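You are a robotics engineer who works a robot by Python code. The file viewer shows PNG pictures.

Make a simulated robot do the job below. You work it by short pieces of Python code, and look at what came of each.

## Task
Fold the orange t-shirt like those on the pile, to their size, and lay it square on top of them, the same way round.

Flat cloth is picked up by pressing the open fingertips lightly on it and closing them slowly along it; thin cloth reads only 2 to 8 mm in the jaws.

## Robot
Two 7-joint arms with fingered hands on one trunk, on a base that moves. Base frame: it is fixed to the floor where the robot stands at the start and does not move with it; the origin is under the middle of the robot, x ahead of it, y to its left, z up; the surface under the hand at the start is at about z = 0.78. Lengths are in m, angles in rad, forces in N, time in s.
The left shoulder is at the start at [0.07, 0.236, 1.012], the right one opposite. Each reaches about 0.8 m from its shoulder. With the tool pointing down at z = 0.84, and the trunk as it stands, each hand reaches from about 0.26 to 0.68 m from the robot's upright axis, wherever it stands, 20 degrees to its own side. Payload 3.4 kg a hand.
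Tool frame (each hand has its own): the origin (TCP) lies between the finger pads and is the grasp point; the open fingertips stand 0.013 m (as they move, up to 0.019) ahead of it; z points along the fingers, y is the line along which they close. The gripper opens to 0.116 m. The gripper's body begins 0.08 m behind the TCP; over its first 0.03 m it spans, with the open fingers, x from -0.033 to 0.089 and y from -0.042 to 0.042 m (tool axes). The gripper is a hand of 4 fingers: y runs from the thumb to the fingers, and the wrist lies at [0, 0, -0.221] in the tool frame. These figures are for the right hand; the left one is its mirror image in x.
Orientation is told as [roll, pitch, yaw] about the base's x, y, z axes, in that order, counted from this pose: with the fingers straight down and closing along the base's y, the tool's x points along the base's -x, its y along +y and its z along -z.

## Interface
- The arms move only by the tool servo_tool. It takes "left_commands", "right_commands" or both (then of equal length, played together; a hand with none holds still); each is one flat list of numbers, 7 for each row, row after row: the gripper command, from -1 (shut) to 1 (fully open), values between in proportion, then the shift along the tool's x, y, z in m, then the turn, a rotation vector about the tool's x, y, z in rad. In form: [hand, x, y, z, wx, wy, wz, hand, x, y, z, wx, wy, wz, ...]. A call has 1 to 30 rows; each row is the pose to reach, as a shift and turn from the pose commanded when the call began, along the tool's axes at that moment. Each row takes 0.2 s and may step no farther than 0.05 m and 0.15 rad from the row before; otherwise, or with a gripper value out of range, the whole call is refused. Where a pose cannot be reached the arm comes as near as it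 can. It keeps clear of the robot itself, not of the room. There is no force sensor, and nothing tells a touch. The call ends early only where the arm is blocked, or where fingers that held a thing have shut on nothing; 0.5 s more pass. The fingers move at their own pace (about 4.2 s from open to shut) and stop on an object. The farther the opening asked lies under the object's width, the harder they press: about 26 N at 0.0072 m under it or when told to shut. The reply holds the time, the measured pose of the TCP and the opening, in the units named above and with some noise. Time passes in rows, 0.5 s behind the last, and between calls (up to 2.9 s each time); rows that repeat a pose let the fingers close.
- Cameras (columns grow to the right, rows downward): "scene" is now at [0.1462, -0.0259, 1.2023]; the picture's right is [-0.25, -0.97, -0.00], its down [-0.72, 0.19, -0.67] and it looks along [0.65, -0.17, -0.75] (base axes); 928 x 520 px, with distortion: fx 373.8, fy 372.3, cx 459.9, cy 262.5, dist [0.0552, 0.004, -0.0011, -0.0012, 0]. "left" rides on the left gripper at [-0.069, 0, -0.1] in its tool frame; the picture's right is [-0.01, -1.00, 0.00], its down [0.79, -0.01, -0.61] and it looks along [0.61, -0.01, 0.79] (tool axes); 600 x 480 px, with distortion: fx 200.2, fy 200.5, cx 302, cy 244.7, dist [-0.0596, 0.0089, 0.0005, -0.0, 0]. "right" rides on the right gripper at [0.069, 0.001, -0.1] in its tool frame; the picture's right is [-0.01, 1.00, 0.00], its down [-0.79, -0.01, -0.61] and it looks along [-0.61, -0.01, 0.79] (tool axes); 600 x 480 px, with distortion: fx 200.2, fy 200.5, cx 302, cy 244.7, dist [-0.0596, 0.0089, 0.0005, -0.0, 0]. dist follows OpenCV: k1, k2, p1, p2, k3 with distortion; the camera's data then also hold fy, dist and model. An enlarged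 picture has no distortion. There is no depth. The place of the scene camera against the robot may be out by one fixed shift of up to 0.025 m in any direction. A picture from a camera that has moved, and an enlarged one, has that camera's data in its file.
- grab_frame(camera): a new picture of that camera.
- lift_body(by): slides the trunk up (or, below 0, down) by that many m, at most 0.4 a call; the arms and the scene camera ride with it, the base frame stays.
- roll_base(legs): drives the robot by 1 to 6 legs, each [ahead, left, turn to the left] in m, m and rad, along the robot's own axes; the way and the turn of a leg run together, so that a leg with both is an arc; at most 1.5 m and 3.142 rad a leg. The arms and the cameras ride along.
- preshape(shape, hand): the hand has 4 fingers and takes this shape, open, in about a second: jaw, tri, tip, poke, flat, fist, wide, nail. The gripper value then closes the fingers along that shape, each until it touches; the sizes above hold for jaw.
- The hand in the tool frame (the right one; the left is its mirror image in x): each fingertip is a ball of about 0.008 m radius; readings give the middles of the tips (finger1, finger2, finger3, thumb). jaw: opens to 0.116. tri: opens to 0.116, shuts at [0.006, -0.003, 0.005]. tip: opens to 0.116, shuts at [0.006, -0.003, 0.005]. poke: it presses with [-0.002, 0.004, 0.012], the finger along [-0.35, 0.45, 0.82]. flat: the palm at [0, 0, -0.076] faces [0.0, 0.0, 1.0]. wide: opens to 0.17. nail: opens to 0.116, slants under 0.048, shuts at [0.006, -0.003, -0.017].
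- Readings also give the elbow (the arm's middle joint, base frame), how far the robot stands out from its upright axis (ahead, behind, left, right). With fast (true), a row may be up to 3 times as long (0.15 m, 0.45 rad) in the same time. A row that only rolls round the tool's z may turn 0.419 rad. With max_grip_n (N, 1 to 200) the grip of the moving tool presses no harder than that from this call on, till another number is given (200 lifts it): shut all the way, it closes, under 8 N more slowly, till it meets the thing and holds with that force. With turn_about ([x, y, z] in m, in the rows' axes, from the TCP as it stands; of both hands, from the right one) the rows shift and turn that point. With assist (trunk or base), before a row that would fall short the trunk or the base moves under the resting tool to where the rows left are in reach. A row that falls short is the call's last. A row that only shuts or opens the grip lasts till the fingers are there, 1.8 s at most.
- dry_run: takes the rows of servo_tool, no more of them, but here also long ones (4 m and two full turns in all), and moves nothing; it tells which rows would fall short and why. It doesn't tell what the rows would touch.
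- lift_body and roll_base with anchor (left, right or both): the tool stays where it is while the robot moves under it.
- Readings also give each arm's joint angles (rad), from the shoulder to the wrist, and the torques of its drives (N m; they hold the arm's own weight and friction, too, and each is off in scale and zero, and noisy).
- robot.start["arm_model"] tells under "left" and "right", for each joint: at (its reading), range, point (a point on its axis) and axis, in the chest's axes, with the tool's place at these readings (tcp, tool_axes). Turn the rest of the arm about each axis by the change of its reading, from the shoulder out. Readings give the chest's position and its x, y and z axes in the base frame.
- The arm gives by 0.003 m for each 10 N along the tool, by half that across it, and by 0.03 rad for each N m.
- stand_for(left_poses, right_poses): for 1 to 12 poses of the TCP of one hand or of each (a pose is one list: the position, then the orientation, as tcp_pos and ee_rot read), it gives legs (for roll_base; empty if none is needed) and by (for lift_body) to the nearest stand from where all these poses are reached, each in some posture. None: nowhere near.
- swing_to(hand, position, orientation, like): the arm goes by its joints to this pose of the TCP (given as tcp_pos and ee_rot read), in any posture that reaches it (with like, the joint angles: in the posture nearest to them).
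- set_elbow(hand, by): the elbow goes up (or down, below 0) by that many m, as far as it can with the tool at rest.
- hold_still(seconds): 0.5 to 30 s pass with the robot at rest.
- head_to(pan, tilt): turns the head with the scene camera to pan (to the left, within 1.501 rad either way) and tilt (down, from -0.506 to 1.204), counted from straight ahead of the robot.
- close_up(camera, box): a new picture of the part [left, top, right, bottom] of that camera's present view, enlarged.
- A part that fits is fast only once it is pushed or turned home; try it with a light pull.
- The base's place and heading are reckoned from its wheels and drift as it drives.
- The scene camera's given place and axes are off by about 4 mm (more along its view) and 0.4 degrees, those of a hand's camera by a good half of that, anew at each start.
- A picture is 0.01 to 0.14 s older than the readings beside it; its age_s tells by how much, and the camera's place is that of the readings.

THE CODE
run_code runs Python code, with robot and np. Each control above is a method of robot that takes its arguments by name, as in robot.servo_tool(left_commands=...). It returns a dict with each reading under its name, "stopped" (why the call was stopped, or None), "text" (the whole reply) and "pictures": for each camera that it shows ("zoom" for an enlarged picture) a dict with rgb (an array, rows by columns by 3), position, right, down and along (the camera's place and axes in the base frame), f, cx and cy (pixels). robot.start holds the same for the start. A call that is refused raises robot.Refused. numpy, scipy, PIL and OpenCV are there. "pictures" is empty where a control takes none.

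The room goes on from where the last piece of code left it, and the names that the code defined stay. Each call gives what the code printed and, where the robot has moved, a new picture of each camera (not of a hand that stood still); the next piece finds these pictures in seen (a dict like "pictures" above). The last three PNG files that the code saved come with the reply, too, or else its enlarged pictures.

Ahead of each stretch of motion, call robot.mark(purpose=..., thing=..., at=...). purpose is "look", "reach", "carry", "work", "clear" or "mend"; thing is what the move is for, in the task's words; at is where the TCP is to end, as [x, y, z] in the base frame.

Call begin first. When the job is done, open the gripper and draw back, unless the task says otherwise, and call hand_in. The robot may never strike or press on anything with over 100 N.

Request:
begin()

```text
The code runs in /workdir/runs/start0.
time_s: 0.0
left_tcp_pos: [0.5086, 0.0546, 1.1101]
left_ee_rot: [0.0, 0.0, 0.0]
left_finger_gap: 0.1159
left_shape: jaw
left_fingertips: [[-0.0191, 0.0666, 0.0047], [0.0189, 0.0656, 0.0038], [0.0185, -0.0663, 0.0051], [-0.0198, -0.0658, 0.0047]]
left_joint angles: [2.421, -0.106, -2.323, 0.569, -0.476, 1.93, -1.031]
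left_joint torques: [9.84, 2.71, 1.61, -4.09, -0.01, -0.11, 0.04]
left_elbow: [0.263, 0.186, 1.201]
right_tcp_pos: [0.3849, -0.35, 1.021]
right_ee_rot: [0.0, 0.0, 0.0]
right_finger_gap: 0.1159
right_shape: jaw
right_fingertips: [[0.0192, 0.0657, 0.0043], [-0.019, 0.0667, 0.0051], [-0.0189, -0.065, 0.0056], [0.019, -0.0664, 0.0059]]
right_joint angles: [2.838, 1.141, -2.334, 1.798, -1.038, 1.897, 2.124]
right_joint torques: [9.23, -5.28, 6.9, -1.71, -0.01, -0.04, 0.02]
right_elbow: [0.128, -0.476, 1.133]
trunk travel left (down, up): [-0.518, 0.422]
robot x, y, heading: [-0.0022, -0.002, 0.002]
stands out: [0.6, 0.26, 0.29, 0.55]
chest position: [0.0025, -0.0014, 1.0117]
chest axes: [[1.0, 0.0, -0.0024], [0.0, 1.0, 0.0014], [0.0024, -0.0014, 1.0]]
head pan, tilt: [-0.255, 0.838]
at 0 s; pictures: scene, right, left
```

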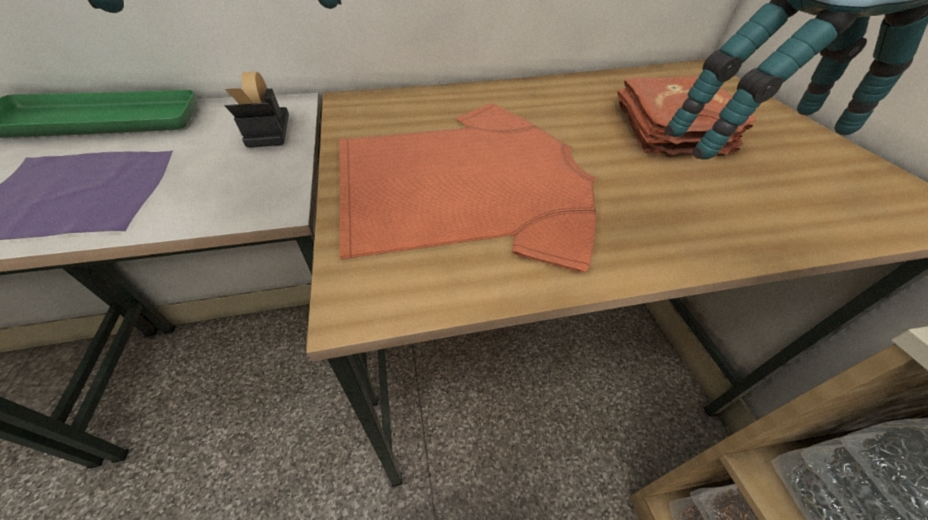

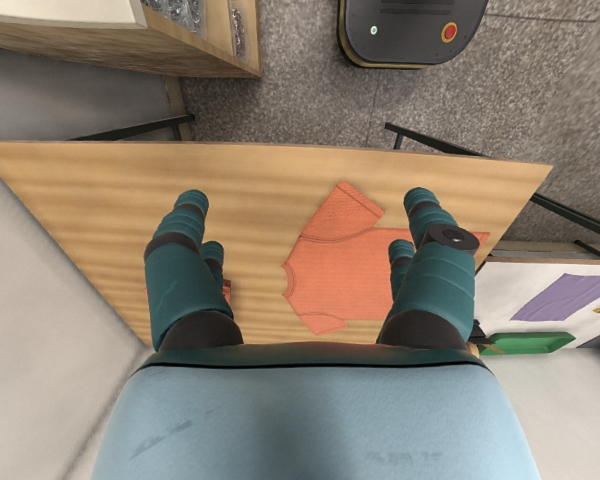

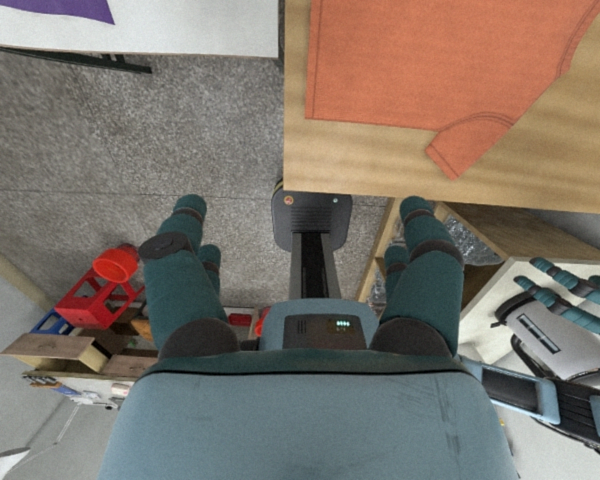

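```python
import json
print(robot.start.keys())
for k,p in robot.start['pictures'].items():
    print(k,{a:(b if a!='rgb' else b.shape) for a,b in p.items()})
print(robot.start['arm_model'])
r=robot.close_up(camera='scene',box=[590,50,790,180])
r=robot.close_up(camera='scene',box=[320,80,630,290])
```

```text
dict_keys(['stopped', 'text', 'time_s', 'left_tcp_pos', 'left_ee_rot', 'left_finger_gap', 'left_shape', 'left_fingertips', 'left_joint angles', 'left_joint torques', 'left_elbow', 'right_tcp_pos', 'right_ee_rot', 'right_finger_gap', 'right_shape', 'right_fingertips', 'right_joint angles', 'right_joint torques', 'right_elbow', 'trunk travel left (down, up)', 'robot x, y, heading', 'stands out', 'chest position', 'chest axes', 'head pan, tilt', 'pictures', 'arm_model'])
scene {'position': array([ 0.1462, -0.0259,  1.2023]), 'right': array([-2.520e-01, -9.677e-01, -7.000e-04]), 'down': array([-0.7209,  0.1882, -0.667 ]), 'along': array([ 0.6456, -0.1675, -0.7451]), 'f': 373.8, 'cx': 459.9, 'cy': 262.5, 'fy': 372.3, 'dist': array([ 0.0552,  0.004 , -0.0011, -0.0012,  0.    ]), 'model': 'radial', 'age_s': 0.035, 'rgb': (520, 928, 3)}
right {'position': array([ 0.3148, -0.349 ,  1.1221]), 'right': array([0.009 , 1.    , 0.0011]), 'down': array([ 0.7953, -0.0078,  0.6061]), 'along': array([ 0.606 , -0.0046, -0.7954]), 'f': 200.2, 'cx': 302.0, 'cy': 244.7, 'fy': 200.5, 'dist': array([-0.0596,  0.0089,  0.0005, -0.    ,  0.    ]), 'model': 'radial', 'age_s': 0.037, 'rgb': (480, 600, 3)}
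left {'position': array([0.5774, 0.0548, 1.2104]), 'right': array([ 0.0095, -1.    , -0.0014]), 'down': array([-0.7941, -0.0084,  0.6076]), 'along': array([-0.6076, -0.0047, -0.7942]), 'f': 200.2, 'cx': 302.0, 'cy': 244.7, 'fy': 200.5, 'dist': array([-0.0596,  0.0089,  0.0005, -0.    ,  0.    ]), 'model': 'radial', 'age_s': 0.047, 'rgb': (480, 600, 3)}
{'left': {'at': [2.4199, -0.10647, -2.32338, 0.5688, -0.47578, 1.93086, -1.03114], 'range': [[-1.15192, 2.96706], [-0.40143, 2.56563], [-2.56563, 2.56563], [0.03491, 2.51327], [-2.86234, 2.86234], [-2.00713, 2.00713], [-3.00197, 3.00197]], 'point': [[0.0675, 0.1706, 0.0], [0.0675, 0.2375, -0.0001], [0.1213, 0.2289, 0.0613], [0.26, 0.1879, 0.19], [0.3367, 0.1572, 0.2485], [0.5021, 0.0581, 0.3222], [0.5024, 0.058, 0.2672]], 'axis': [[0.0, -1.0, 0.0014], [-0.7523, 0.0009, 0.6588], [-0.6551, 0.1052, -0.7482], [0.597, 0.679, -0.4272], [-0.8014, 0.48, -0.357], [0.5136, 0.858, 0.0007], [-0.0047, 0.002, 1.0]], 'slides': [False, False, False, False, False, False, False], 'tcp': [0.5032, 0.0577, 0.1008], 'tool_axes': [[-1.0, -0.0003, -0.0047], [-0.0003, 1.0, -0.002], [0.0047, -0.002, -1.0]]}, 'right': {'at': [2.83843, 1.14179, -2.33263, 1.79839, -1.03899, 1.89647, 2.12459], 'range': [[-1.15192, 2.96706], [-0.40143, 2.56563], [-2.56563, 2.56563], [0.03491, 2.51327], [-2.86234, 2.86234], [-2.00713, 2.00713], [-3.00197, 3.00197]], 'point': [[0.0675, -0.1678, 0.0005], [0.0675, -0.2347, 0.0006], [0.0776, -0.3092, 0.0333], [0.1257, -0.4746, 0.1217], [0.2128, -0.4496, 0.167], [0.3788, -0.3466, 0.2335], [0.3791, -0.3467, 0.1786]], 'axis': [[0.0, -1.0, 0.0014], [0.9551, -0.0004, -0.2962], [0.1232, -0.9088, 0.3986], [-0.5051, 0.2883, 0.8135], [0.8044, 0.4989, 0.3227], [-0.5257, 0.8506, -0.0045], [0.0049, -0.0023, -1.0]], 'slides': [False, False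, False, False, False, False, False], 'tcp': [0.3799, -0.3471, 0.0121], 'tool_axes': [[-1.0, 0.0001, -0.0049], [0.0001, 1.0, -0.0023], [0.0049, -0.0023, -1.0]]}}
at 0 s; pictures: 002_zoom.png, 003_zoom.png
```

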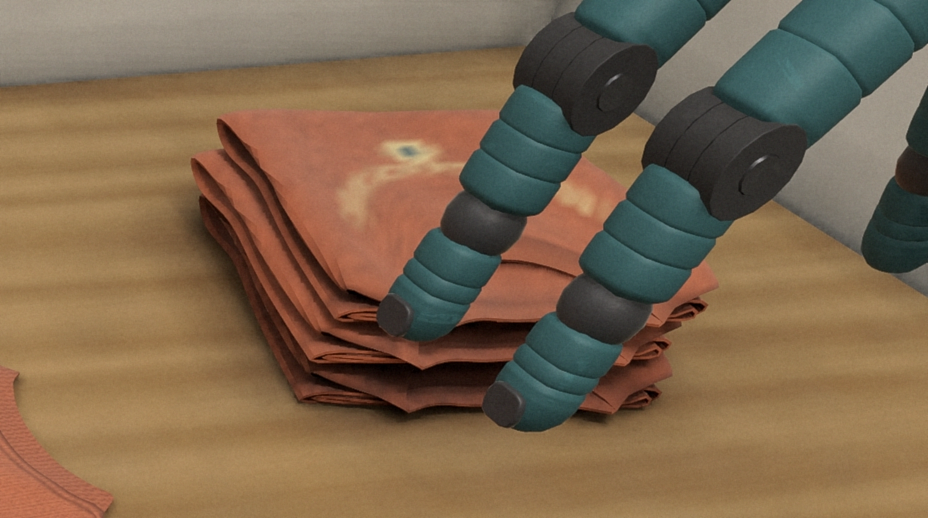

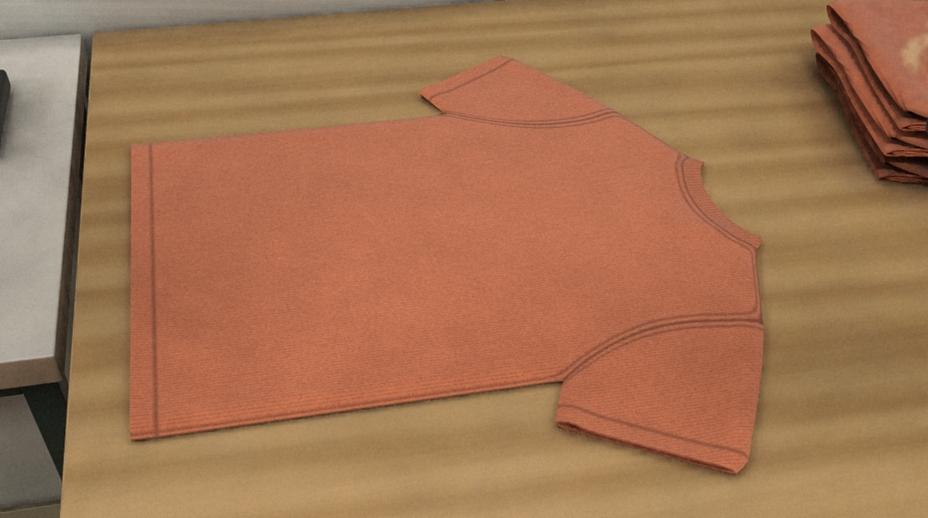

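```python
import cv2
from PIL import Image, ImageDraw
from scipy.spatial.transform import Rotation as Rot
def proj(p,P):
    P=np.asarray(P,float); d=P-np.array(p['position'])
    x=d@np.array(p['right']); y=d@np.array(p['down']); z=d@np.array(p['along'])
    z=np.where(z<1e-3,1e-3,z)
    a=x/z;b=y/z
    if 'dist' in p and p['dist'] is not None:
        k1,k2,p1,p2,k3=p['dist']; r2=a*a+b*b
        s=1+k1*r2+k2*r2*r2+k3*r2**3
        a,b=a*s+2*p1*a*b+p2*(r2+2*a*a), b*s+p1*(r2+2*b*b)+2*p2*a*b
    return np.stack([p['f']*a+p['cx'],p.get('fy',p['f'])*b+p['cy']],-1)
def ray(p,u,v):
    K=np.array([[p['f'],0,p['cx']],[0,p.get('fy',p['f']),p['cy']],[0,0,1]],float)
    dist=np.array(p['dist'],float) if p.get('dist') is not None else np.zeros(5)
    a,b=cv2.undistortPointsIter(np.array([[[u,v]]],float),K,dist,None,None,(3,100,1e-9))[0,0]
    d=a*np.array(p['right'])+b*np.array(p['down'])+np.array(p['along'])
    return d/np.linalg.norm(d)
def onz(p,u,v,z):
    d=ray(p,u,v);o=np.array(p['position']);return o+d*(z-o[2])/d[2]
def tri(obs):
    A=np.zeros((3,3));b=np.zeros(3)
    for p,u,v in obs:
        d=ray(p,u,v);M=np.eye(3)-np.outer(d,d);A+=M;b+=M@np.array(p['position'])
    X=np.linalg.solve(A,b)
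    return X,[np.round(proj(p,X)-[u,v],1) for p,u,v in obs]
def ortho(p,z,xr,yr,s=1000,name=None,grid=0.05):
    xs=np.arange(xr[1],xr[0],-1/s); ys=np.arange(yr[1],yr[0],-1/s)
    X,Y=np.meshgrid(xs,ys,indexing='ij')
    uv=proj(p,np.stack([X,Y,np.full_like(X,z)],-1)).astype(np.float32)
    im=cv2.remap(p['rgb'],uv[...,0],uv[...,1],cv2.INTER_CUBIC)
    if name:
        I=Image.fromarray(im);D=ImageDraw.Draw(I,'RGBA')
        if grid:
            for x in np.arange(np.ceil(xr[0]/grid)*grid,xr[1],grid):
                r=(xr[1]-x)*s;D.line([(0,r),(I.width,r)],fill=(0,0,255,70));D.text((2,r),'%.2f'%x,fill=(0,0,0,255))
            for y in np.arange(np.ceil(yr[0]/grid)*grid,yr[1],grid):
                c=(yr[1]-y)*s;D.line([(c,0),(c,I.height)],fill=(0,0,255,70));D.text((c+2,2),'%.2f'%y,fill=(0,0,0,255))
        I.save(name)
    return im
S0=robot.start['pictures']
ortho(S0['scene'],0.78,(0.25,1.05),(-1.0,0.2),name='o_s.png')
ortho(S0['left'],0.78,(0.25,1.05),(-1.0,0.2),name='o_l.png')
ortho(S0['right'],0.78,(0.25,1.05),(-1.0,0.2),name='o_r.png')
print(tri([(S0['scene'],341,260),(S0['left'],305,119)]))
print(tri([(S0['scene'],587,271),(S0['left'],457,180),(S0['right'],343,181)]))
print(tri([(S0['scene'],513,251),(S0['left'],425,150),(S0['right'],385,212)]))
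print(tri([(S0['scene'],307,352),(S0['left'],283,190),(S0['right'],553,166)]))
```

```text
(array([0.54368354, 0.04922099, 0.79898353]), [array([-0.4,  0.1]), array([ 0.3, -0. ])])
(array([ 0.43542871, -0.28373997,  0.79473917]), [array([-2.6,  1.8]), array([0.2, 1.7]), array([-1.7,  2.2])])
(array([ 0.49542604, -0.1948191 ,  0.79318305]), [array([-2.4,  4.4]), array([2.9, 0.6]), array([0. , 2.3])])
(array([0.4062896 , 0.09521069, 0.78541752]), [array([2.1, 3.7]), array([ 0.3, -0.7]), array([2.3, 2. ])])
at 0 s; pictures: o_s.png, o_l.png, o_r.png
```

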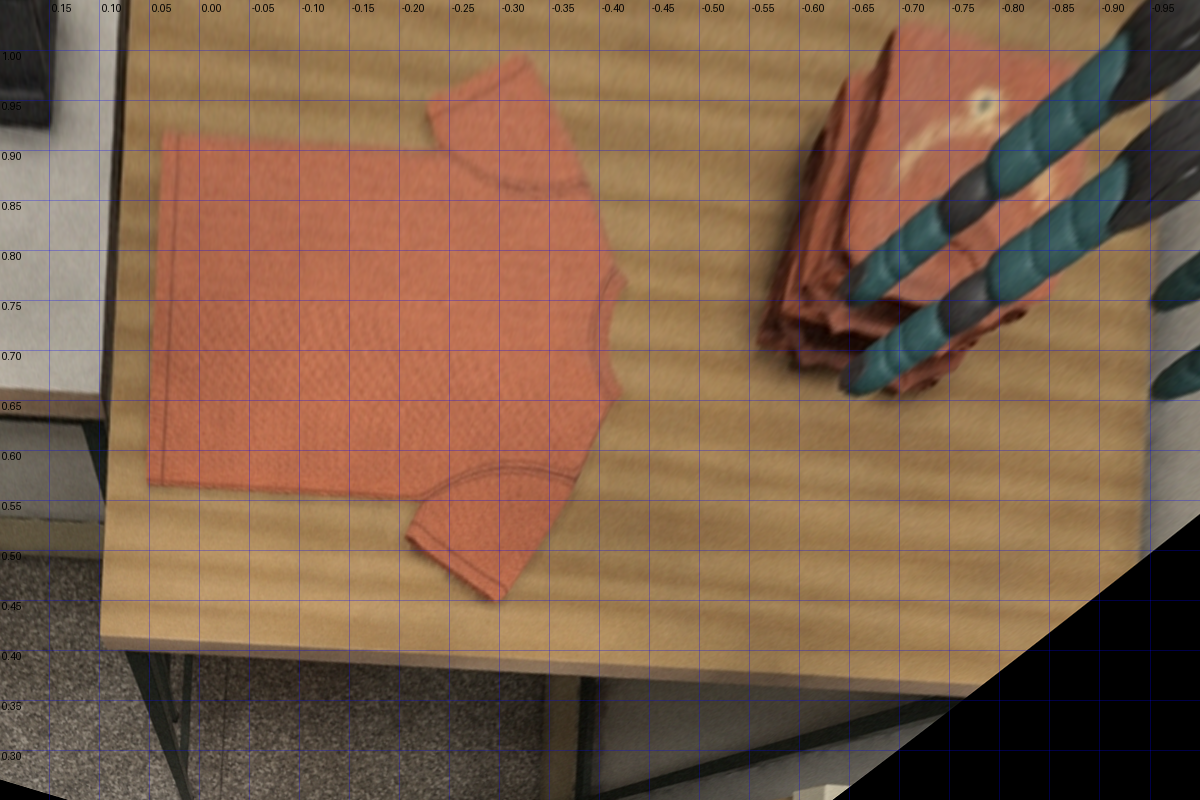

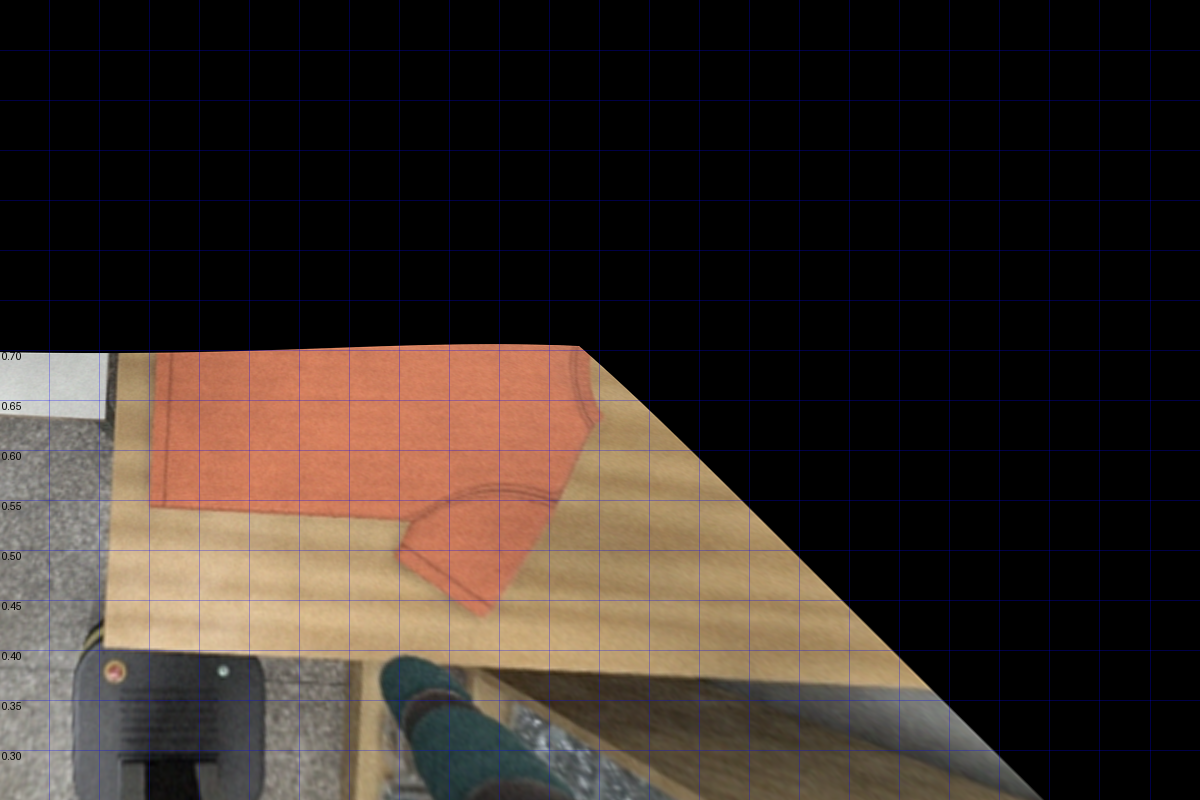

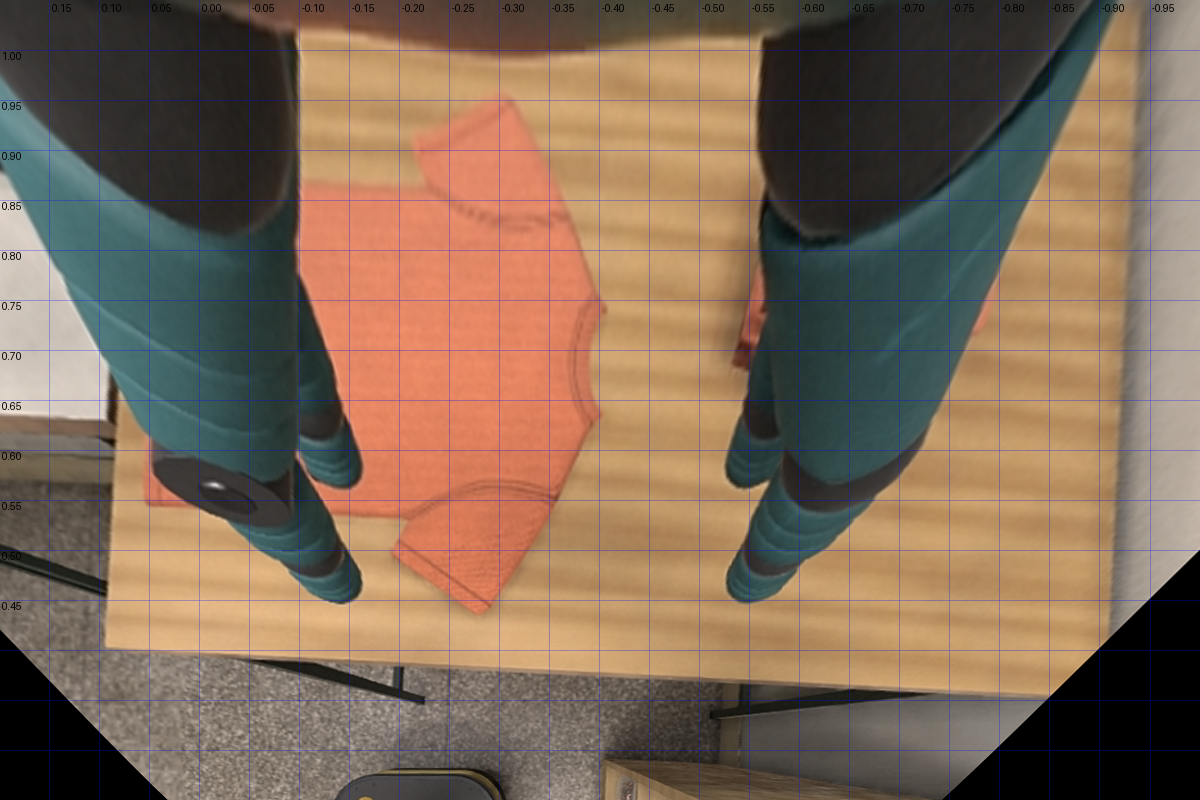

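```python
ZL=robot.close_up(camera='left',box=[270,0,600,264])['pictures']['zoom']
ZR=robot.close_up(camera='right',box=[260,160,420,340])['pictures']['zoom']
ZS=robot.close_up(camera='scene',box=[290,80,630,370])['pictures']['zoom']
for z in (ZL,ZR,ZS): print({a:(b if a!='rgb' else b.shape) for a,b in z.items()})
```

```text
{'position': array([0.5774, 0.0548, 1.2104]), 'right': array([ 0.0095, -1.    , -0.0014]), 'down': array([-0.7941, -0.0084,  0.6076]), 'along': array([-0.6076, -0.0047, -0.7942]), 'f': 328.4, 'cx': 56.9, 'cy': 443.0, 'age_s': 0.047, 'rgb': (479, 600, 3)}
{'position': array([ 0.3148, -0.349 ,  1.1221]), 'right': array([0.009 , 1.    , 0.0011]), 'down': array([ 0.7953, -0.0078,  0.6061]), 'along': array([ 0.606 , -0.0046, -0.7954]), 'f': 516.4, 'cx': 197.6, 'cy': 225.1, 'age_s': 0.037, 'rgb': (479, 600, 3)}
{'position': array([ 0.1462, -0.0259,  1.2023]), 'right': array([-2.520e-01, -9.677e-01, -7.000e-04]), 'down': array([-0.7209,  0.1882, -0.667 ]), 'along': array([ 0.6456, -0.1675, -0.7451]), 'f': 672.6, 'cx': 463.3, 'cy': 324.8, 'age_s': 0.035, 'rgb': (518, 928, 3)}
at 0 s; pictures: 004_zoom.png, 005_zoom.png, 006_zoom.png
```

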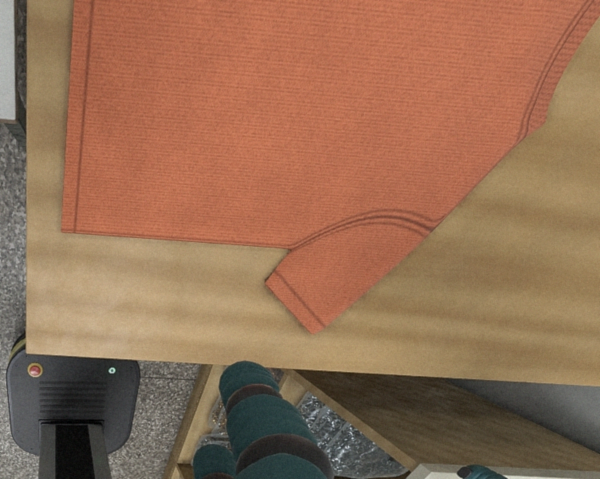

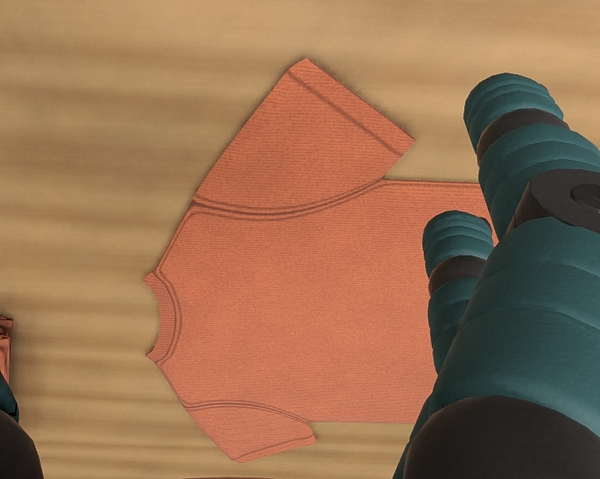

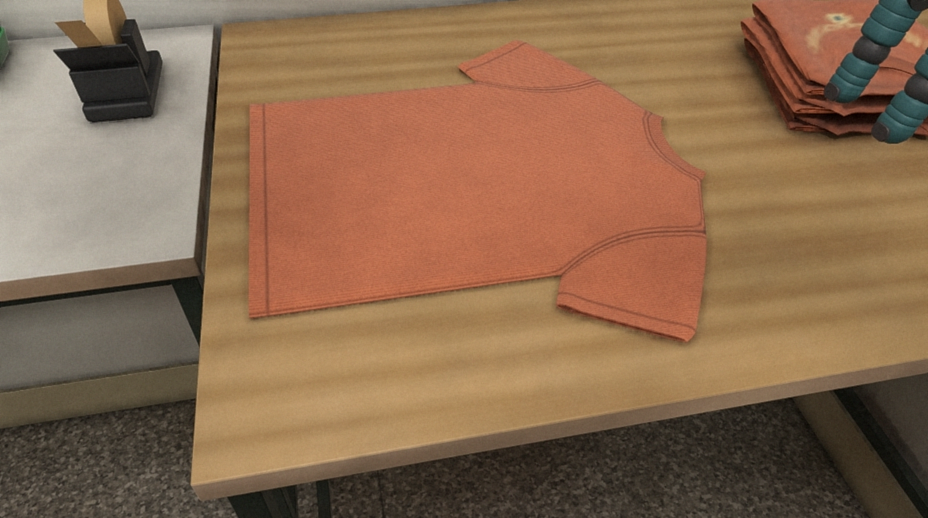

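```python
from scipy.optimize import least_squares
pts={
'slv_n_top':dict(L=(315,335),R=(306,57),S=(690,341)),
'slv_n_bot':dict(L=(265,283),R=(416,140),S=(556,303)),
'pit_n':dict(L=(288,248),R=(385,179),S=(560,273)),
'sh_n':dict(L=(440,224),R=(193,201),S=(706,233)),
'neck_n':dict(L=(545,125),R=(143,278),S=(704,175)),
'neck_f':dict(R=(145,355),S=(663,118)),
'slv_f_top':dict(R=(237,462),S=(521,40)),
'slv_f_bot':dict(R=(317,442),S=(458,68)),
'pit_f':dict(R=(311,421),S=(473,84)),
'hem_n':dict(L=(62,232),S=(250,317)),
'tab':dict(L=(26,353),S=(191,485)),
}
C=dict(L=ZL,R=ZR,S=ZS)
for k,v in pts.items():
    if 'L' in v and 'R' in v: print(k,tri([(ZL,*v['L']),(ZR,*v['R'])]))
def adj(p,dp,dw):
    q=dict(p);R=Rot.from_rotvec(dw).as_matrix()
    q['position']=np.array(p['position'])+dp
    for a in('right','down','along'):q[a]=R@np.array(p[a])
    return q
names=list(pts)
def res(x,show=False):
    cs={c:adj(C[c],x[6*i:6*i+3],x[6*i+3:6*i+6]) for i,c in enumerate('LRS')}
    z=x[18];out=[]
    for j,k in enumerate(names):
        X=np.array([x[19+2*j],x[20+2*j],z if k!='tab' else z-0.004])
        for c,uv in pts[k].items(): out+=list((proj(cs[c],X)-uv)/1.5)
        if show: print(k,X.round(4))
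    for i,(sp,sw) in enumerate([(0.0025,0.004),(0.0025,0.004),(0.015,0.007)]):
        out+=list(x[6*i:6*i+3]/sp)+list(x[6*i+3:6*i+6]/sw)
    return np.array(out)
x0=np.zeros(19+2*len(names));x0[18]=0.783
for j,k in enumerate(names): x0[19+2*j:21+2*j]=onz(ZS,*pts[k]['S'],0.8)[:2]
sol=least_squares(res,x0);print(sol.x[:19].round(4),sol.cost);res(sol.x,True);
print(np.sqrt(np.diag(np.linalg.inv(sol.jac.T@sol.jac)))[:19].round(4))
```

```text
slv_n_top (array([ 0.43293911, -0.27933431,  0.78778829]), [array([-0.5,  0.4]), array([-0.6,  0.8])])
slv_n_bot (array([ 0.49413815, -0.19162682,  0.78665582]), [array([ 0.2, -0.1]), array([ 0.2, -0.2])])
pit_n (array([ 0.52968068, -0.20549259,  0.78286277]), [array([ 0.2, -0.1]), array([ 0.2, -0.2])])
sh_n (array([ 0.5515675 , -0.35609083,  0.78382459]), [array([-4.2,  2.3]), array([-2.1,  3.2])])
neck_n (array([ 0.63101995, -0.40038357,  0.78485394]), [array([-0.8,  0.5]), array([-0.3,  0.4])])
[-2.000e-04  0.000e+00 -2.000e-04  1.800e-03  0.000e+00 -2.300e-03
  2.000e-04 -2.000e-04  7.000e-04 -3.000e-04 -4.000e-04  1.800e-03
 -1.000e-04  7.300e-03 -1.900e-02 -9.400e-03 -1.000e-03  1.400e-03
  7.853e-01] 16.46671320976433
slv_n_top [ 0.4331 -0.279   0.7853]
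slv_n_bot [ 0.4952 -0.1908  0.7853]
pit_n [ 0.5289 -0.2057  0.7853]
sh_n [ 0.5504 -0.3556  0.7853]
neck_n [ 0.6303 -0.3985  0.7853]
neck_f [ 0.738  -0.4048  0.7853]
slv_f_top [ 0.9502 -0.3053  0.7853]
slv_f_bot [ 0.9016 -0.21    0.7853]
pit_f [ 0.8595 -0.2201  0.7853]
hem_n [0.5423 0.0515 0.7853]
tab [0.4022 0.0973 0.7813]
[0.0022 0.0023 0.0021 0.0034 0.0037 0.0033 0.0022 0.0024 0.0021 0.0037
 0.0034 0.0033 0.0036 0.0037 0.0036 0.0047 0.0043 0.0039 0.0041]
at 0 s; pictures: none, as the robot has not moved
```

```python
DP=sol.x[12:15].copy(); DW=sol.x[15:18].copy()
Rs0=np.array([S0['scene'][a] for a in('right','down','along')]).T
DWc=Rs0.T@DW
def cs(p):
    R=np.array([p[a] for a in('right','down','along')]).T
    return adj(p,DP,R@DWc)
s0=cs(S0['scene'])
ortho(s0,0.0,(-0.4,1.4),(-1.4,0.8),s=500,name='o_s.png',grid=0.1)
ortho(S0['left'],0.0,(-0.9,0.9),(-1.4,0.8),s=500,name='o_l.png',grid=0.1)
ortho(S0['right'],0.0,(-0.4,1.4),(-1.4,0.8),s=500,name='o_r.png',grid=0.1)
```

```text
at 0 s; pictures: o_s.png, o_l.png, o_r.png
```

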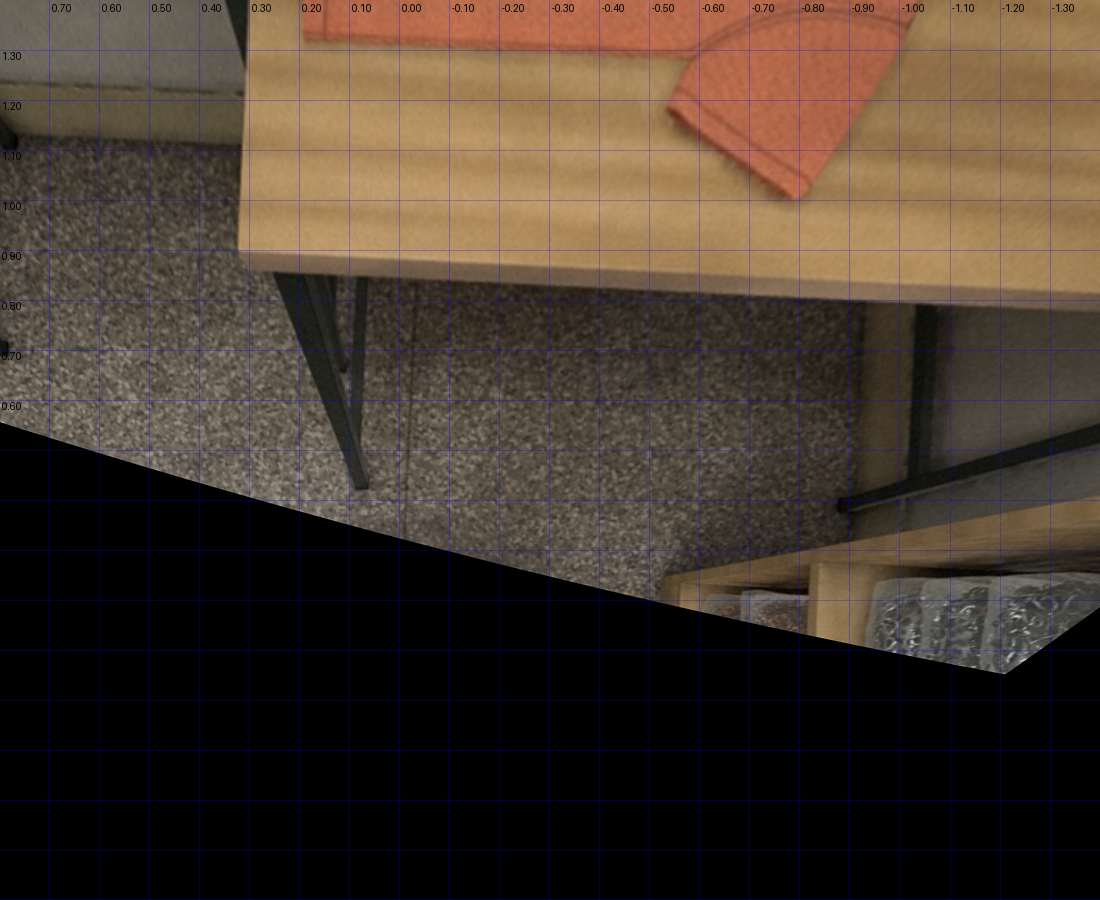

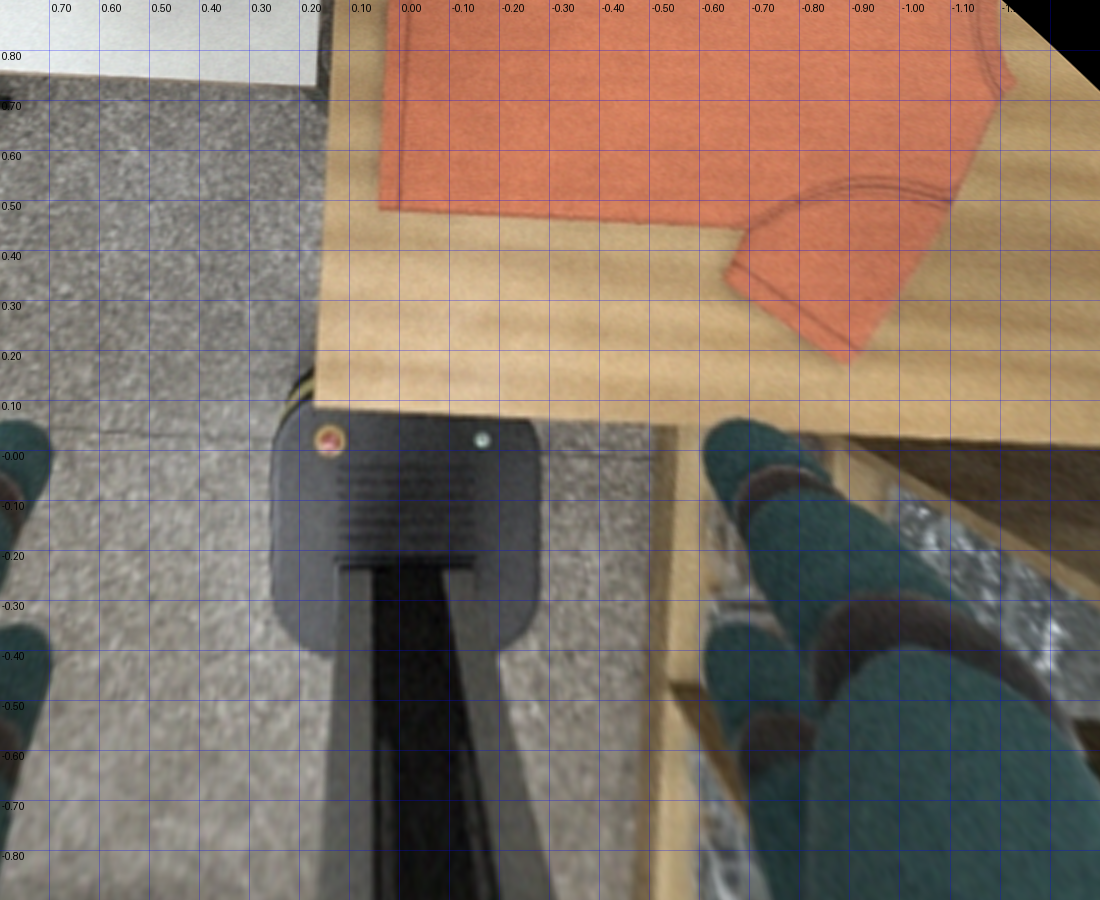

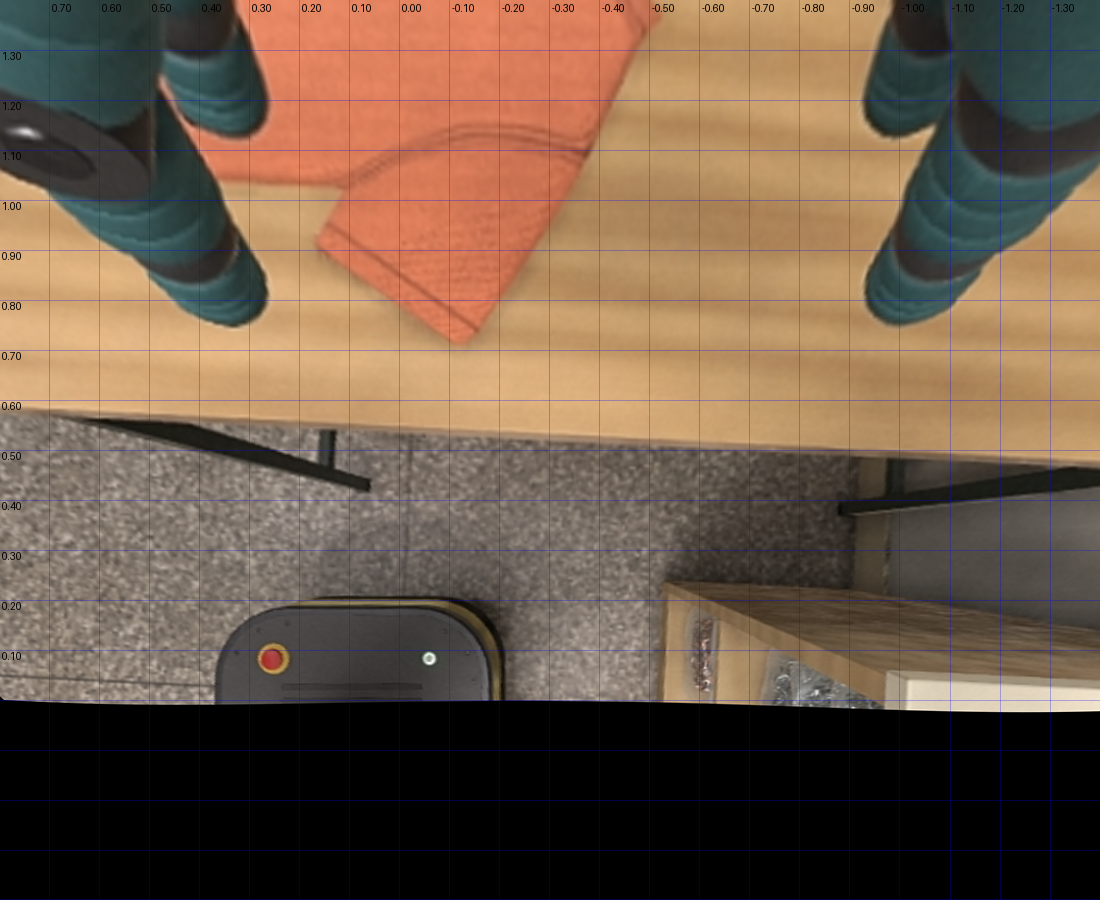

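```python
ZL2=robot.close_up(camera='left',box=[250,150,600,430])['pictures']['zoom']
ZR2=robot.close_up(camera='right',box=[100,0,500,200])['pictures']['zoom']
ZS2=robot.close_up(camera='scene',box=[500,230,928,520])['pictures']['zoom']
```

```text
at 0 s; pictures: 007_zoom.png, 008_zoom.png, 009_zoom.png
```

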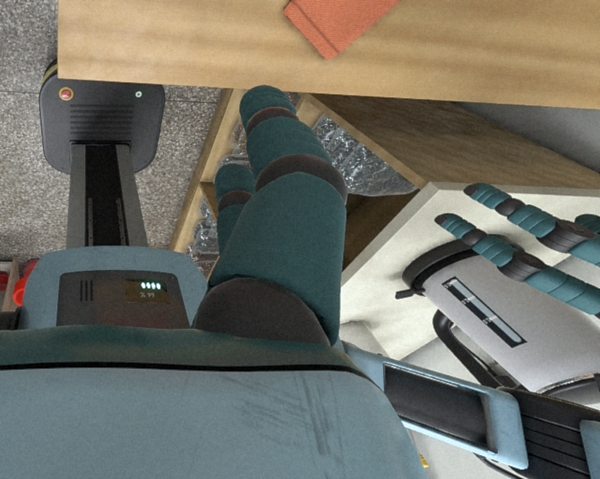

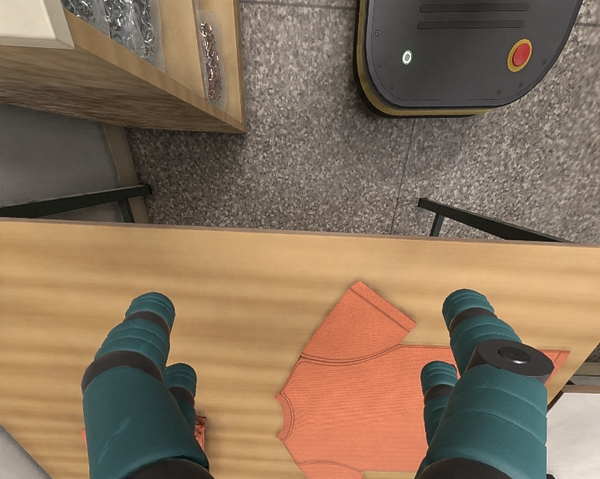

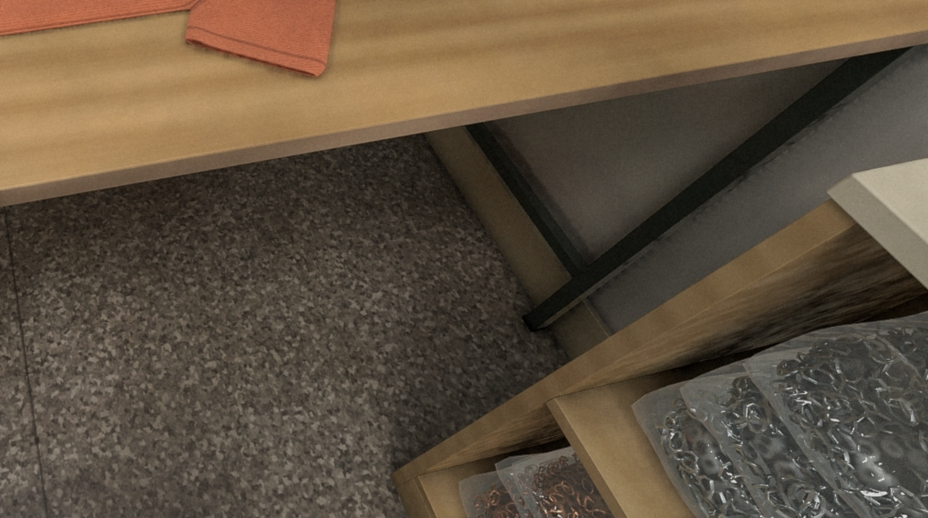

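```python
print(tri([(ZL2,430,182),(ZR2,57,38),(cs(ZS2),854,173)]))
print(tri([(ZL2,430,182),(ZR2,72,47),(cs(ZS2),829,191)]))
robot.mark(purpose='look',thing='the room beside the pile',at=[0.385,-0.35,1.021])
r=robot.head_to(pan=-1.15,tilt=0.6)
print(r['text'])
```

```text
(array([ 0.24552697, -0.52084463,  0.82903538]), [array([6.1, 3. ]), array([2.6, 4.2]), array([-11.4,   8.7])])
(array([ 0.24520518, -0.51814003,  0.82068356]), [array([-0.1, -0.3]), array([-0.8, -1.5]), array([-0.5, -0.7])])
time_s: 1.6
left_tcp_pos: [0.5085, 0.0547, 1.1099]
left_ee_rot: [0.002, 0.002, 0.0]
left_finger_gap: 0.1159
left_shape: jaw
left_fingertips: [[-0.0191, 0.0666, 0.0047], [0.0189, 0.0656, 0.0038], [0.0185, -0.0663, 0.0051], [-0.0198, -0.0658, 0.0047]]
left_joint angles: [2.419, -0.106, -2.323, 0.567, -0.476, 1.932, -1.031]
left_joint torques: [10.05, 2.83, 1.72, -4.34, 0.01, -0.12, -0.01]
left_elbow: [0.263, 0.186, 1.201]
right_tcp_pos: [0.3853, -0.3498, 1.0212]
right_ee_rot: [0.002, 0.002, 0.0]
right_finger_gap: 0.1159
right_shape: jaw
right_fingertips: [[0.0192, 0.0657, 0.0043], [-0.019, 0.0667, 0.0051], [-0.0189, -0.065, 0.0056], [0.019, -0.0664, 0.0059]]
right_joint angles: [2.836, 1.14, -2.332, 1.796, -1.037, 1.895, 2.124]
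right_joint torques: [9.56, -4.92, 6.8, -1.51, -0.04, -0.03, 0.0]
right_elbow: [0.129, -0.476, 1.133]
trunk travel left (down, up): [-0.518, 0.422]
robot x, y, heading: [-0.0022, -0.002, 0.002]
stands out: [0.6, 0.26, 0.29, 0.55]
chest position: [0.0025, -0.0014, 1.0117]
chest axes: [[1.0, 0.0, -0.0024], [0.0, 1.0, 0.0014], [0.0024, -0.0014, 1.0]]
head pan, tilt: [-1.152, 0.599]
at 2 s; pictures: scene
```

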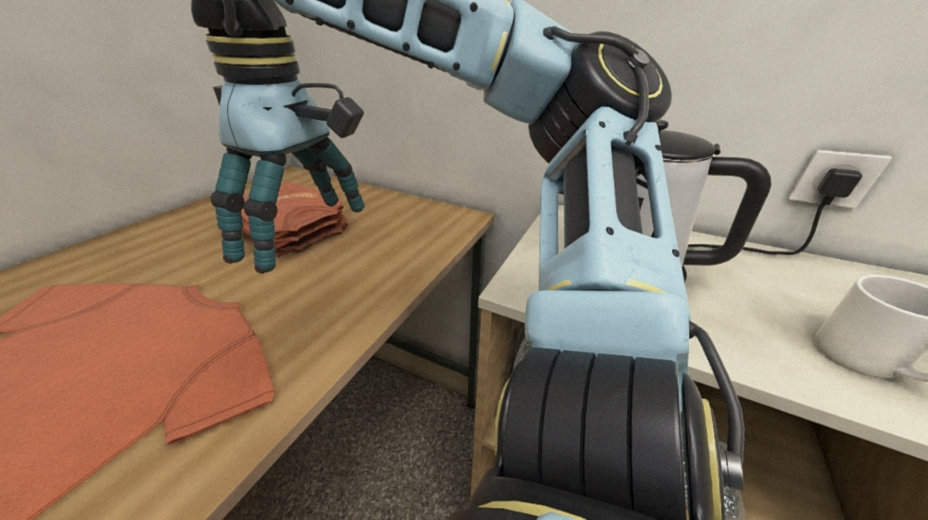

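```python
s1=cs(seen['scene'])
print('counter corner',onz(s1,480,297,0.83),'kettle base',onz(s1,680,285,0.83),'mug',onz(s1,860,360,0.83))
print('lid',tri([(s1,663,124),(ZL2,400,295)]), tri([(s1,716,148),(ZL2,445,320)]))
for x in (0.06,0.1,0.14):
    d=ray(ZL2,110,248);o=ZL2['position'];print('chest low edge',o+d*(x-o[0])/d[0])
for z in (0.2,0.25,0.3):
    print('base',onz(ZR2,420,108,z),onz(ZR2,367,30,z),onz(ZR2,578,10,z),'col',onz(ZL2,100,145,z))
AM=robot.start['arm_model']
R0=np.diag([-1.,1,-1])
def Rof(e): return Rot.from_euler('xyz',e).as_matrix()@R0
def eof(R): return Rot.from_matrix(R@R0).as_euler('xyz')
def fk(h,q):
    m=AM[h];R=np.eye(3);t=np.zeros(3);P=[]
    for i in range(7):
        p=np.array(m['point'][i]);a=np.array(m['axis'][i]);a=a/np.linalg.norm(a)
        P.append(R@p+t)
        Ri=Rot.from_rotvec(a*(q[i]-m['at'][i])).as_matrix()
        t=R@(p-Ri@p)+t;R=R@Ri
    return R@np.array(m['tcp'])+t,R@np.array(m['tool_axes']).T,np.array(P)
print(fk('right',r['right_joint angles']))
def P6(p,yaw): return list(p)+[0,0,np.radians(yaw)]
print(robot.stand_for(left_poses=[P6([0.56,0.02,0.795],87),P6([0.67,0.02,0.82],87)],right_poses=[P6([0.47,-0.25,0.795],55),P6([0.6,-0.26,0.93],87),P6([0.73,-0.27,0.82],119)])['text'])
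print(robot.stand_for(left_poses=[P6([0.86,0.01,0.795],87),P6([0.74,0.02,0.82],87)],right_poses=[P6([0.915,-0.27,0.795],119),P6([0.78,-0.26,0.93],87),P6([0.65,-0.27,0.82],55)])['text'])
```

```text
counter corner [ 0.25129335 -0.52790086  0.83      ] kettle base [-0.03463403 -0.69487397  0.83      ] mug [-0.22686476 -0.61478532  0.83      ]
lid (array([ 0.10576279, -0.44337598,  1.04245888]), [array([-64.3,  93.5]), array([48.5, 70.2])]) (array([ 0.02293203, -0.58938092,  1.01117494]), [array([-35.1,  54.8]), array([38.6, 44.2])])
chest low edge [0.06       0.00322498 0.81800561]
chest low edge [0.1        0.00721222 0.84834148]
chest low edge [0.14       0.01119947 0.87867734]
base [ 0.21083892 -0.05708447  0.2       ] [ 0.08522804 -0.20511071  0.2       ] [0.06162677 0.24205539 0.2       ] col [-0.10771879 -0.00276694  0.2       ]
base [ 0.21647611 -0.07291331  0.25      ] [ 0.09767637 -0.21291297  0.25      ] [0.07535485 0.21000597 0.25      ] col [-7.38154406e-02  8.17798860e-05  2.50000000e-01]
base [ 0.2221133  -0.08874216  0.3       ] [ 0.11012469 -0.22071523  0.3       ] [0.08908293 0.17795656 0.3       ] col [-0.0399121  0.0029305  0.3      ]
(array([ 0.38039013, -0.34667298,  0.0120309 ]), array([[-1.00000405e+00,  2.71541578e-05,  3.98973434e-03],
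       [ 3.70124257e-05,  1.00000259e+00, -3.53484624e-04],
       [-3.98950714e-03, -3.53864855e-04, -1.00000663e+00]]), array([[ 0.0675    , -0.1678    ,  0.0005    ],
       [ 0.06750002, -0.2347    ,  0.0006    ],
       [ 0.07771901, -0.30913865,  0.03340258],
       [ 0.12611247, -0.47435668,  0.12198252],
       [ 0.21329439, -0.4494389 ,  0.16717011],
       [ 0.37949165, -0.34660392,  0.23343236],
       [ 0.37974169, -0.34659708,  0.17853202]]))
legs: [[0.225, -0.15, 0.0]]
by: 0.1
legs: [[0.375, -0.225, 0.0]]
by: 0.0
at 2 s; pictures: scene
```

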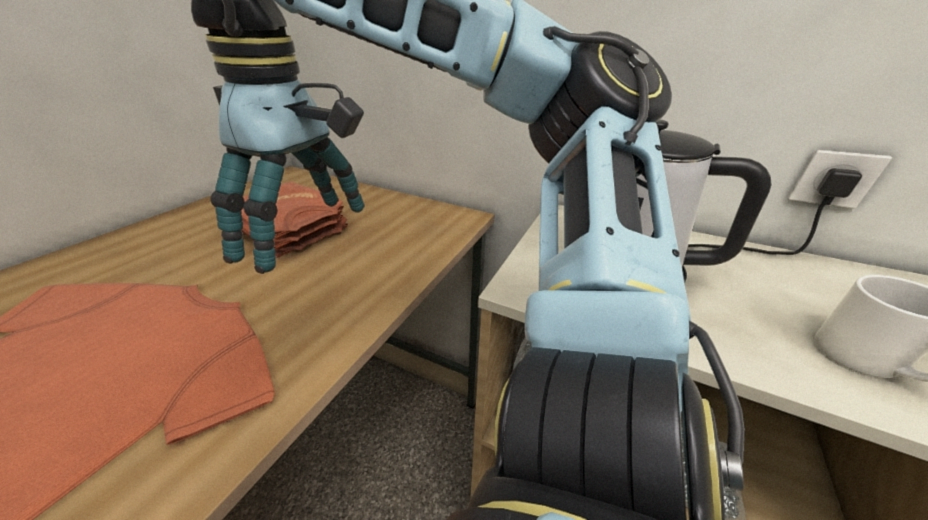

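```python
def ik(h,p,R,q0,stand,n=1):
    bx,by,bh,bz=stand
    Rb=Rot.from_euler('z',bh,degrees=True).as_matrix()
    pc=Rb.T@(np.array(p)-[bx,by,1.0117+bz]);Rc=Rb.T@R
    lo,hi=np.array(AM[h]['range']).T
    def f(q):
        P,Q,_=fk(h,q)
        m=np.minimum(q-lo,hi-q)
        return np.r_[(P-pc)*100,Rot.from_matrix(Q@Rc.T).as_rotvec()*20,0.02/(m+0.1),0.02*(q-q0)]
    s=least_squares(f,np.clip(q0,lo+1e-3,hi-1e-3),bounds=(lo,hi),max_nfev=60)
    q=s.x;P,Q,J=fk(h,q)
    return q,np.linalg.norm(P-pc),np.minimum(q-lo,hi-q).min(),Rb@J[3]+[bx,by,1.0117+bz]
Q0={'left':np.array([1.9,0.5,-1.8,1.4,-0.8,1.6,0.0]),'right':np.array([1.9,0.5,-1.8,1.4,-0.8,1.6,0.5])}
def Y(yaw,roll=0,pitch=0): return Rof(np.radians([roll,pitch,yaw]))
def chk(stand,items):
    print('stand',stand)
    for h,p,R in items:
        q,e,m,el=ik(h,p,R,Q0[h],stand);print('  ',h[0],np.round(p,2),'err %.3f marg %.2f'%(e,m),q.round(2),el.round(2))
f1=[('left',[0.56,0.02,0.795],Y(87)),('left',[0.67,0.02,0.82],Y(87)),('right',[0.47,-0.25,0.795],Y(55)),('right',[0.6,-0.26,0.93],Y(87)),('right',[0.73,-0.27,0.82],Y(119))]
f2=[('left',[0.86,0.01,0.795],Y(87)),('left',[0.74,0.02,0.82],Y(87)),('right',[0.915,-0.27,0.795],Y(119)),('right',[0.78,-0.26,0.93],Y(87)),('right',[0.65,-0.27,0.82],Y(55))]
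for st in [(0.17,-0.15,0,0.05),(0.2,-0.15,0,0.1),(0.22,-0.15,0,0.15)]: chk(st,f1)
for st in [(0.33,-0.19,0,0.05),(0.35,-0.19,0,0.1)]: chk(st,f2)
```

```text
stand (0.17, -0.15, 0, 0.05)
   l [0.56 0.02 0.8 ] err 0.000 marg 0.39 [ 1.66  0.92 -1.82  2.12 -1.62  1.39  1.15] [0.43 0.29 1.07]
   l [0.67 0.02 0.82] err 0.000 marg 0.61 [ 1.73  0.69 -1.84  1.63 -1.46  1.4   0.86] [0.46 0.24 1.09]
   r [ 0.47 -0.25  0.8 ] err 0.000 marg 0.15 [ 1.68  0.74 -1.85  2.37 -1.66  1.37  2.24] [ 0.46 -0.55  1.08]
   r [ 0.6  -0.26  0.93] err 0.000 marg 0.52 [ 2.06  0.64 -1.86  1.85 -1.19  1.48  1.19] [ 0.45 -0.52  1.17]
   r [ 0.73 -0.27  0.82] err 0.000 marg 0.60 [ 1.69  0.4  -1.83  1.22 -1.39  1.41  0.29] [ 0.5  -0.46  1.09]
stand (0.2, -0.15, 0, 0.1)
   l [0.56 0.02 0.8 ] err 0.000 marg 0.32 [ 1.47  0.95 -1.8   2.2  -1.8   1.36  1.22] [0.45 0.29 1.09]
   l [0.67 0.02 0.82] err 0.000 marg 0.66 [ 1.59  0.75 -1.82  1.75 -1.59  1.34  0.95] [0.49 0.25 1.11]
   r [ 0.47 -0.25  0.8 ] err 0.000 marg 0.10 [ 1.44  0.74 -1.85  2.41 -1.91  1.4   2.32] [ 0.49 -0.55  1.08]
   r [ 0.6  -0.26  0.93] err 0.000 marg 0.50 [ 1.94  0.7  -1.84  2.02 -1.33  1.43  1.32] [ 0.48 -0.54  1.19]
   r [ 0.73 -0.27  0.82] err 0.000 marg 0.67 [ 1.59  0.47 -1.82  1.38 -1.51  1.34  0.39] [ 0.52 -0.48  1.11]
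stand (0.22, -0.15, 0, 0.15)
   l [0.56 0.02 0.8 ] err 0.000 marg 0.32 [ 1.29  0.95 -1.8   2.19 -1.98  1.31  1.26] [0.46 0.29 1.11]
   l [0.67 0.02 0.82] err 0.000 marg 0.72 [ 1.45  0.77 -1.8   1.79 -1.72  1.29  1.  ] [0.5  0.26 1.13]
   r [ 0.47 -0.25  0.8 ] err 0.000 marg 0.14 [ 1.21  0.74 -1.85  2.38 -2.14  1.42  2.33] [ 0.49 -0.55  1.08]
   r [ 0.6  -0.26  0.93] err 0.000 marg 0.41 [ 1.79  0.72 -1.84  2.11 -1.48  1.39  1.4 ] [ 0.51 -0.55  1.2 ]
   r [ 0.73 -0.27  0.82] err 0.000 marg 0.73 [ 1.47  0.5  -1.82  1.44 -1.62  1.27  0.45] [ 0.54 -0.49  1.13]
stand (0.33, -0.19, 0, 0.05)
   l [0.86 0.01 0.8 ] err 0.000 marg 0.63 [ 1.65  0.68 -1.82  1.47 -1.49  1.38  0.72] [0.63 0.2  1.07]
   l [0.74 0.02 0.82] err 0.000 marg 0.44 [ 1.72  1.02 -1.81  2.07 -1.55  1.44  0.99] [0.56 0.27 1.08]
   r [ 0.92 -0.27  0.8 ] err 0.000 marg 0.59 [ 1.59  0.19 -1.81  0.93 -1.41  1.4   0.22] [ 0.67 -0.45  1.06]
   r [ 0.78 -0.26  0.93] err 0.000 marg 0.54 [ 2.04  0.47 -1.85  1.69 -1.16  1.47  1.19] [ 0.63 -0.52  1.17]
   r [ 0.65 -0.27  0.82] err 0.000 marg 0.24 [ 1.79  0.65 -1.85  2.27 -1.52  1.35  2.21] [ 0.63 -0.57  1.11]
stand (0.35, -0.19, 0, 0.1)
   l [0.86 0.01 0.8 ] err 0.000 marg 0.70 [ 1.52  0.72 -1.8   1.54 -1.6   1.31  0.78] [0.64 0.21 1.1 ]
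   l [0.74 0.02 0.82] err 0.000 marg 0.39 [ 1.54  1.05 -1.78  2.13 -1.7   1.38  1.04] [0.58 0.27 1.1 ]
   r [ 0.92 -0.27  0.8 ] err 0.000 marg 0.64 [ 1.5   0.24 -1.8   1.04 -1.5   1.33  0.29] [ 0.69 -0.46  1.09]
   r [ 0.78 -0.26  0.93] err 0.000 marg 0.60 [ 1.92  0.52 -1.84  1.82 -1.29  1.41  1.29] [ 0.66 -0.54  1.19]
   r [ 0.65 -0.27  0.82] err 0.000 marg 0.21 [ 1.59  0.65 -1.85  2.3  -1.74  1.36  2.29] [ 0.65 -0.57  1.11]
at 2 s; pictures: none, as the robot has not moved
```

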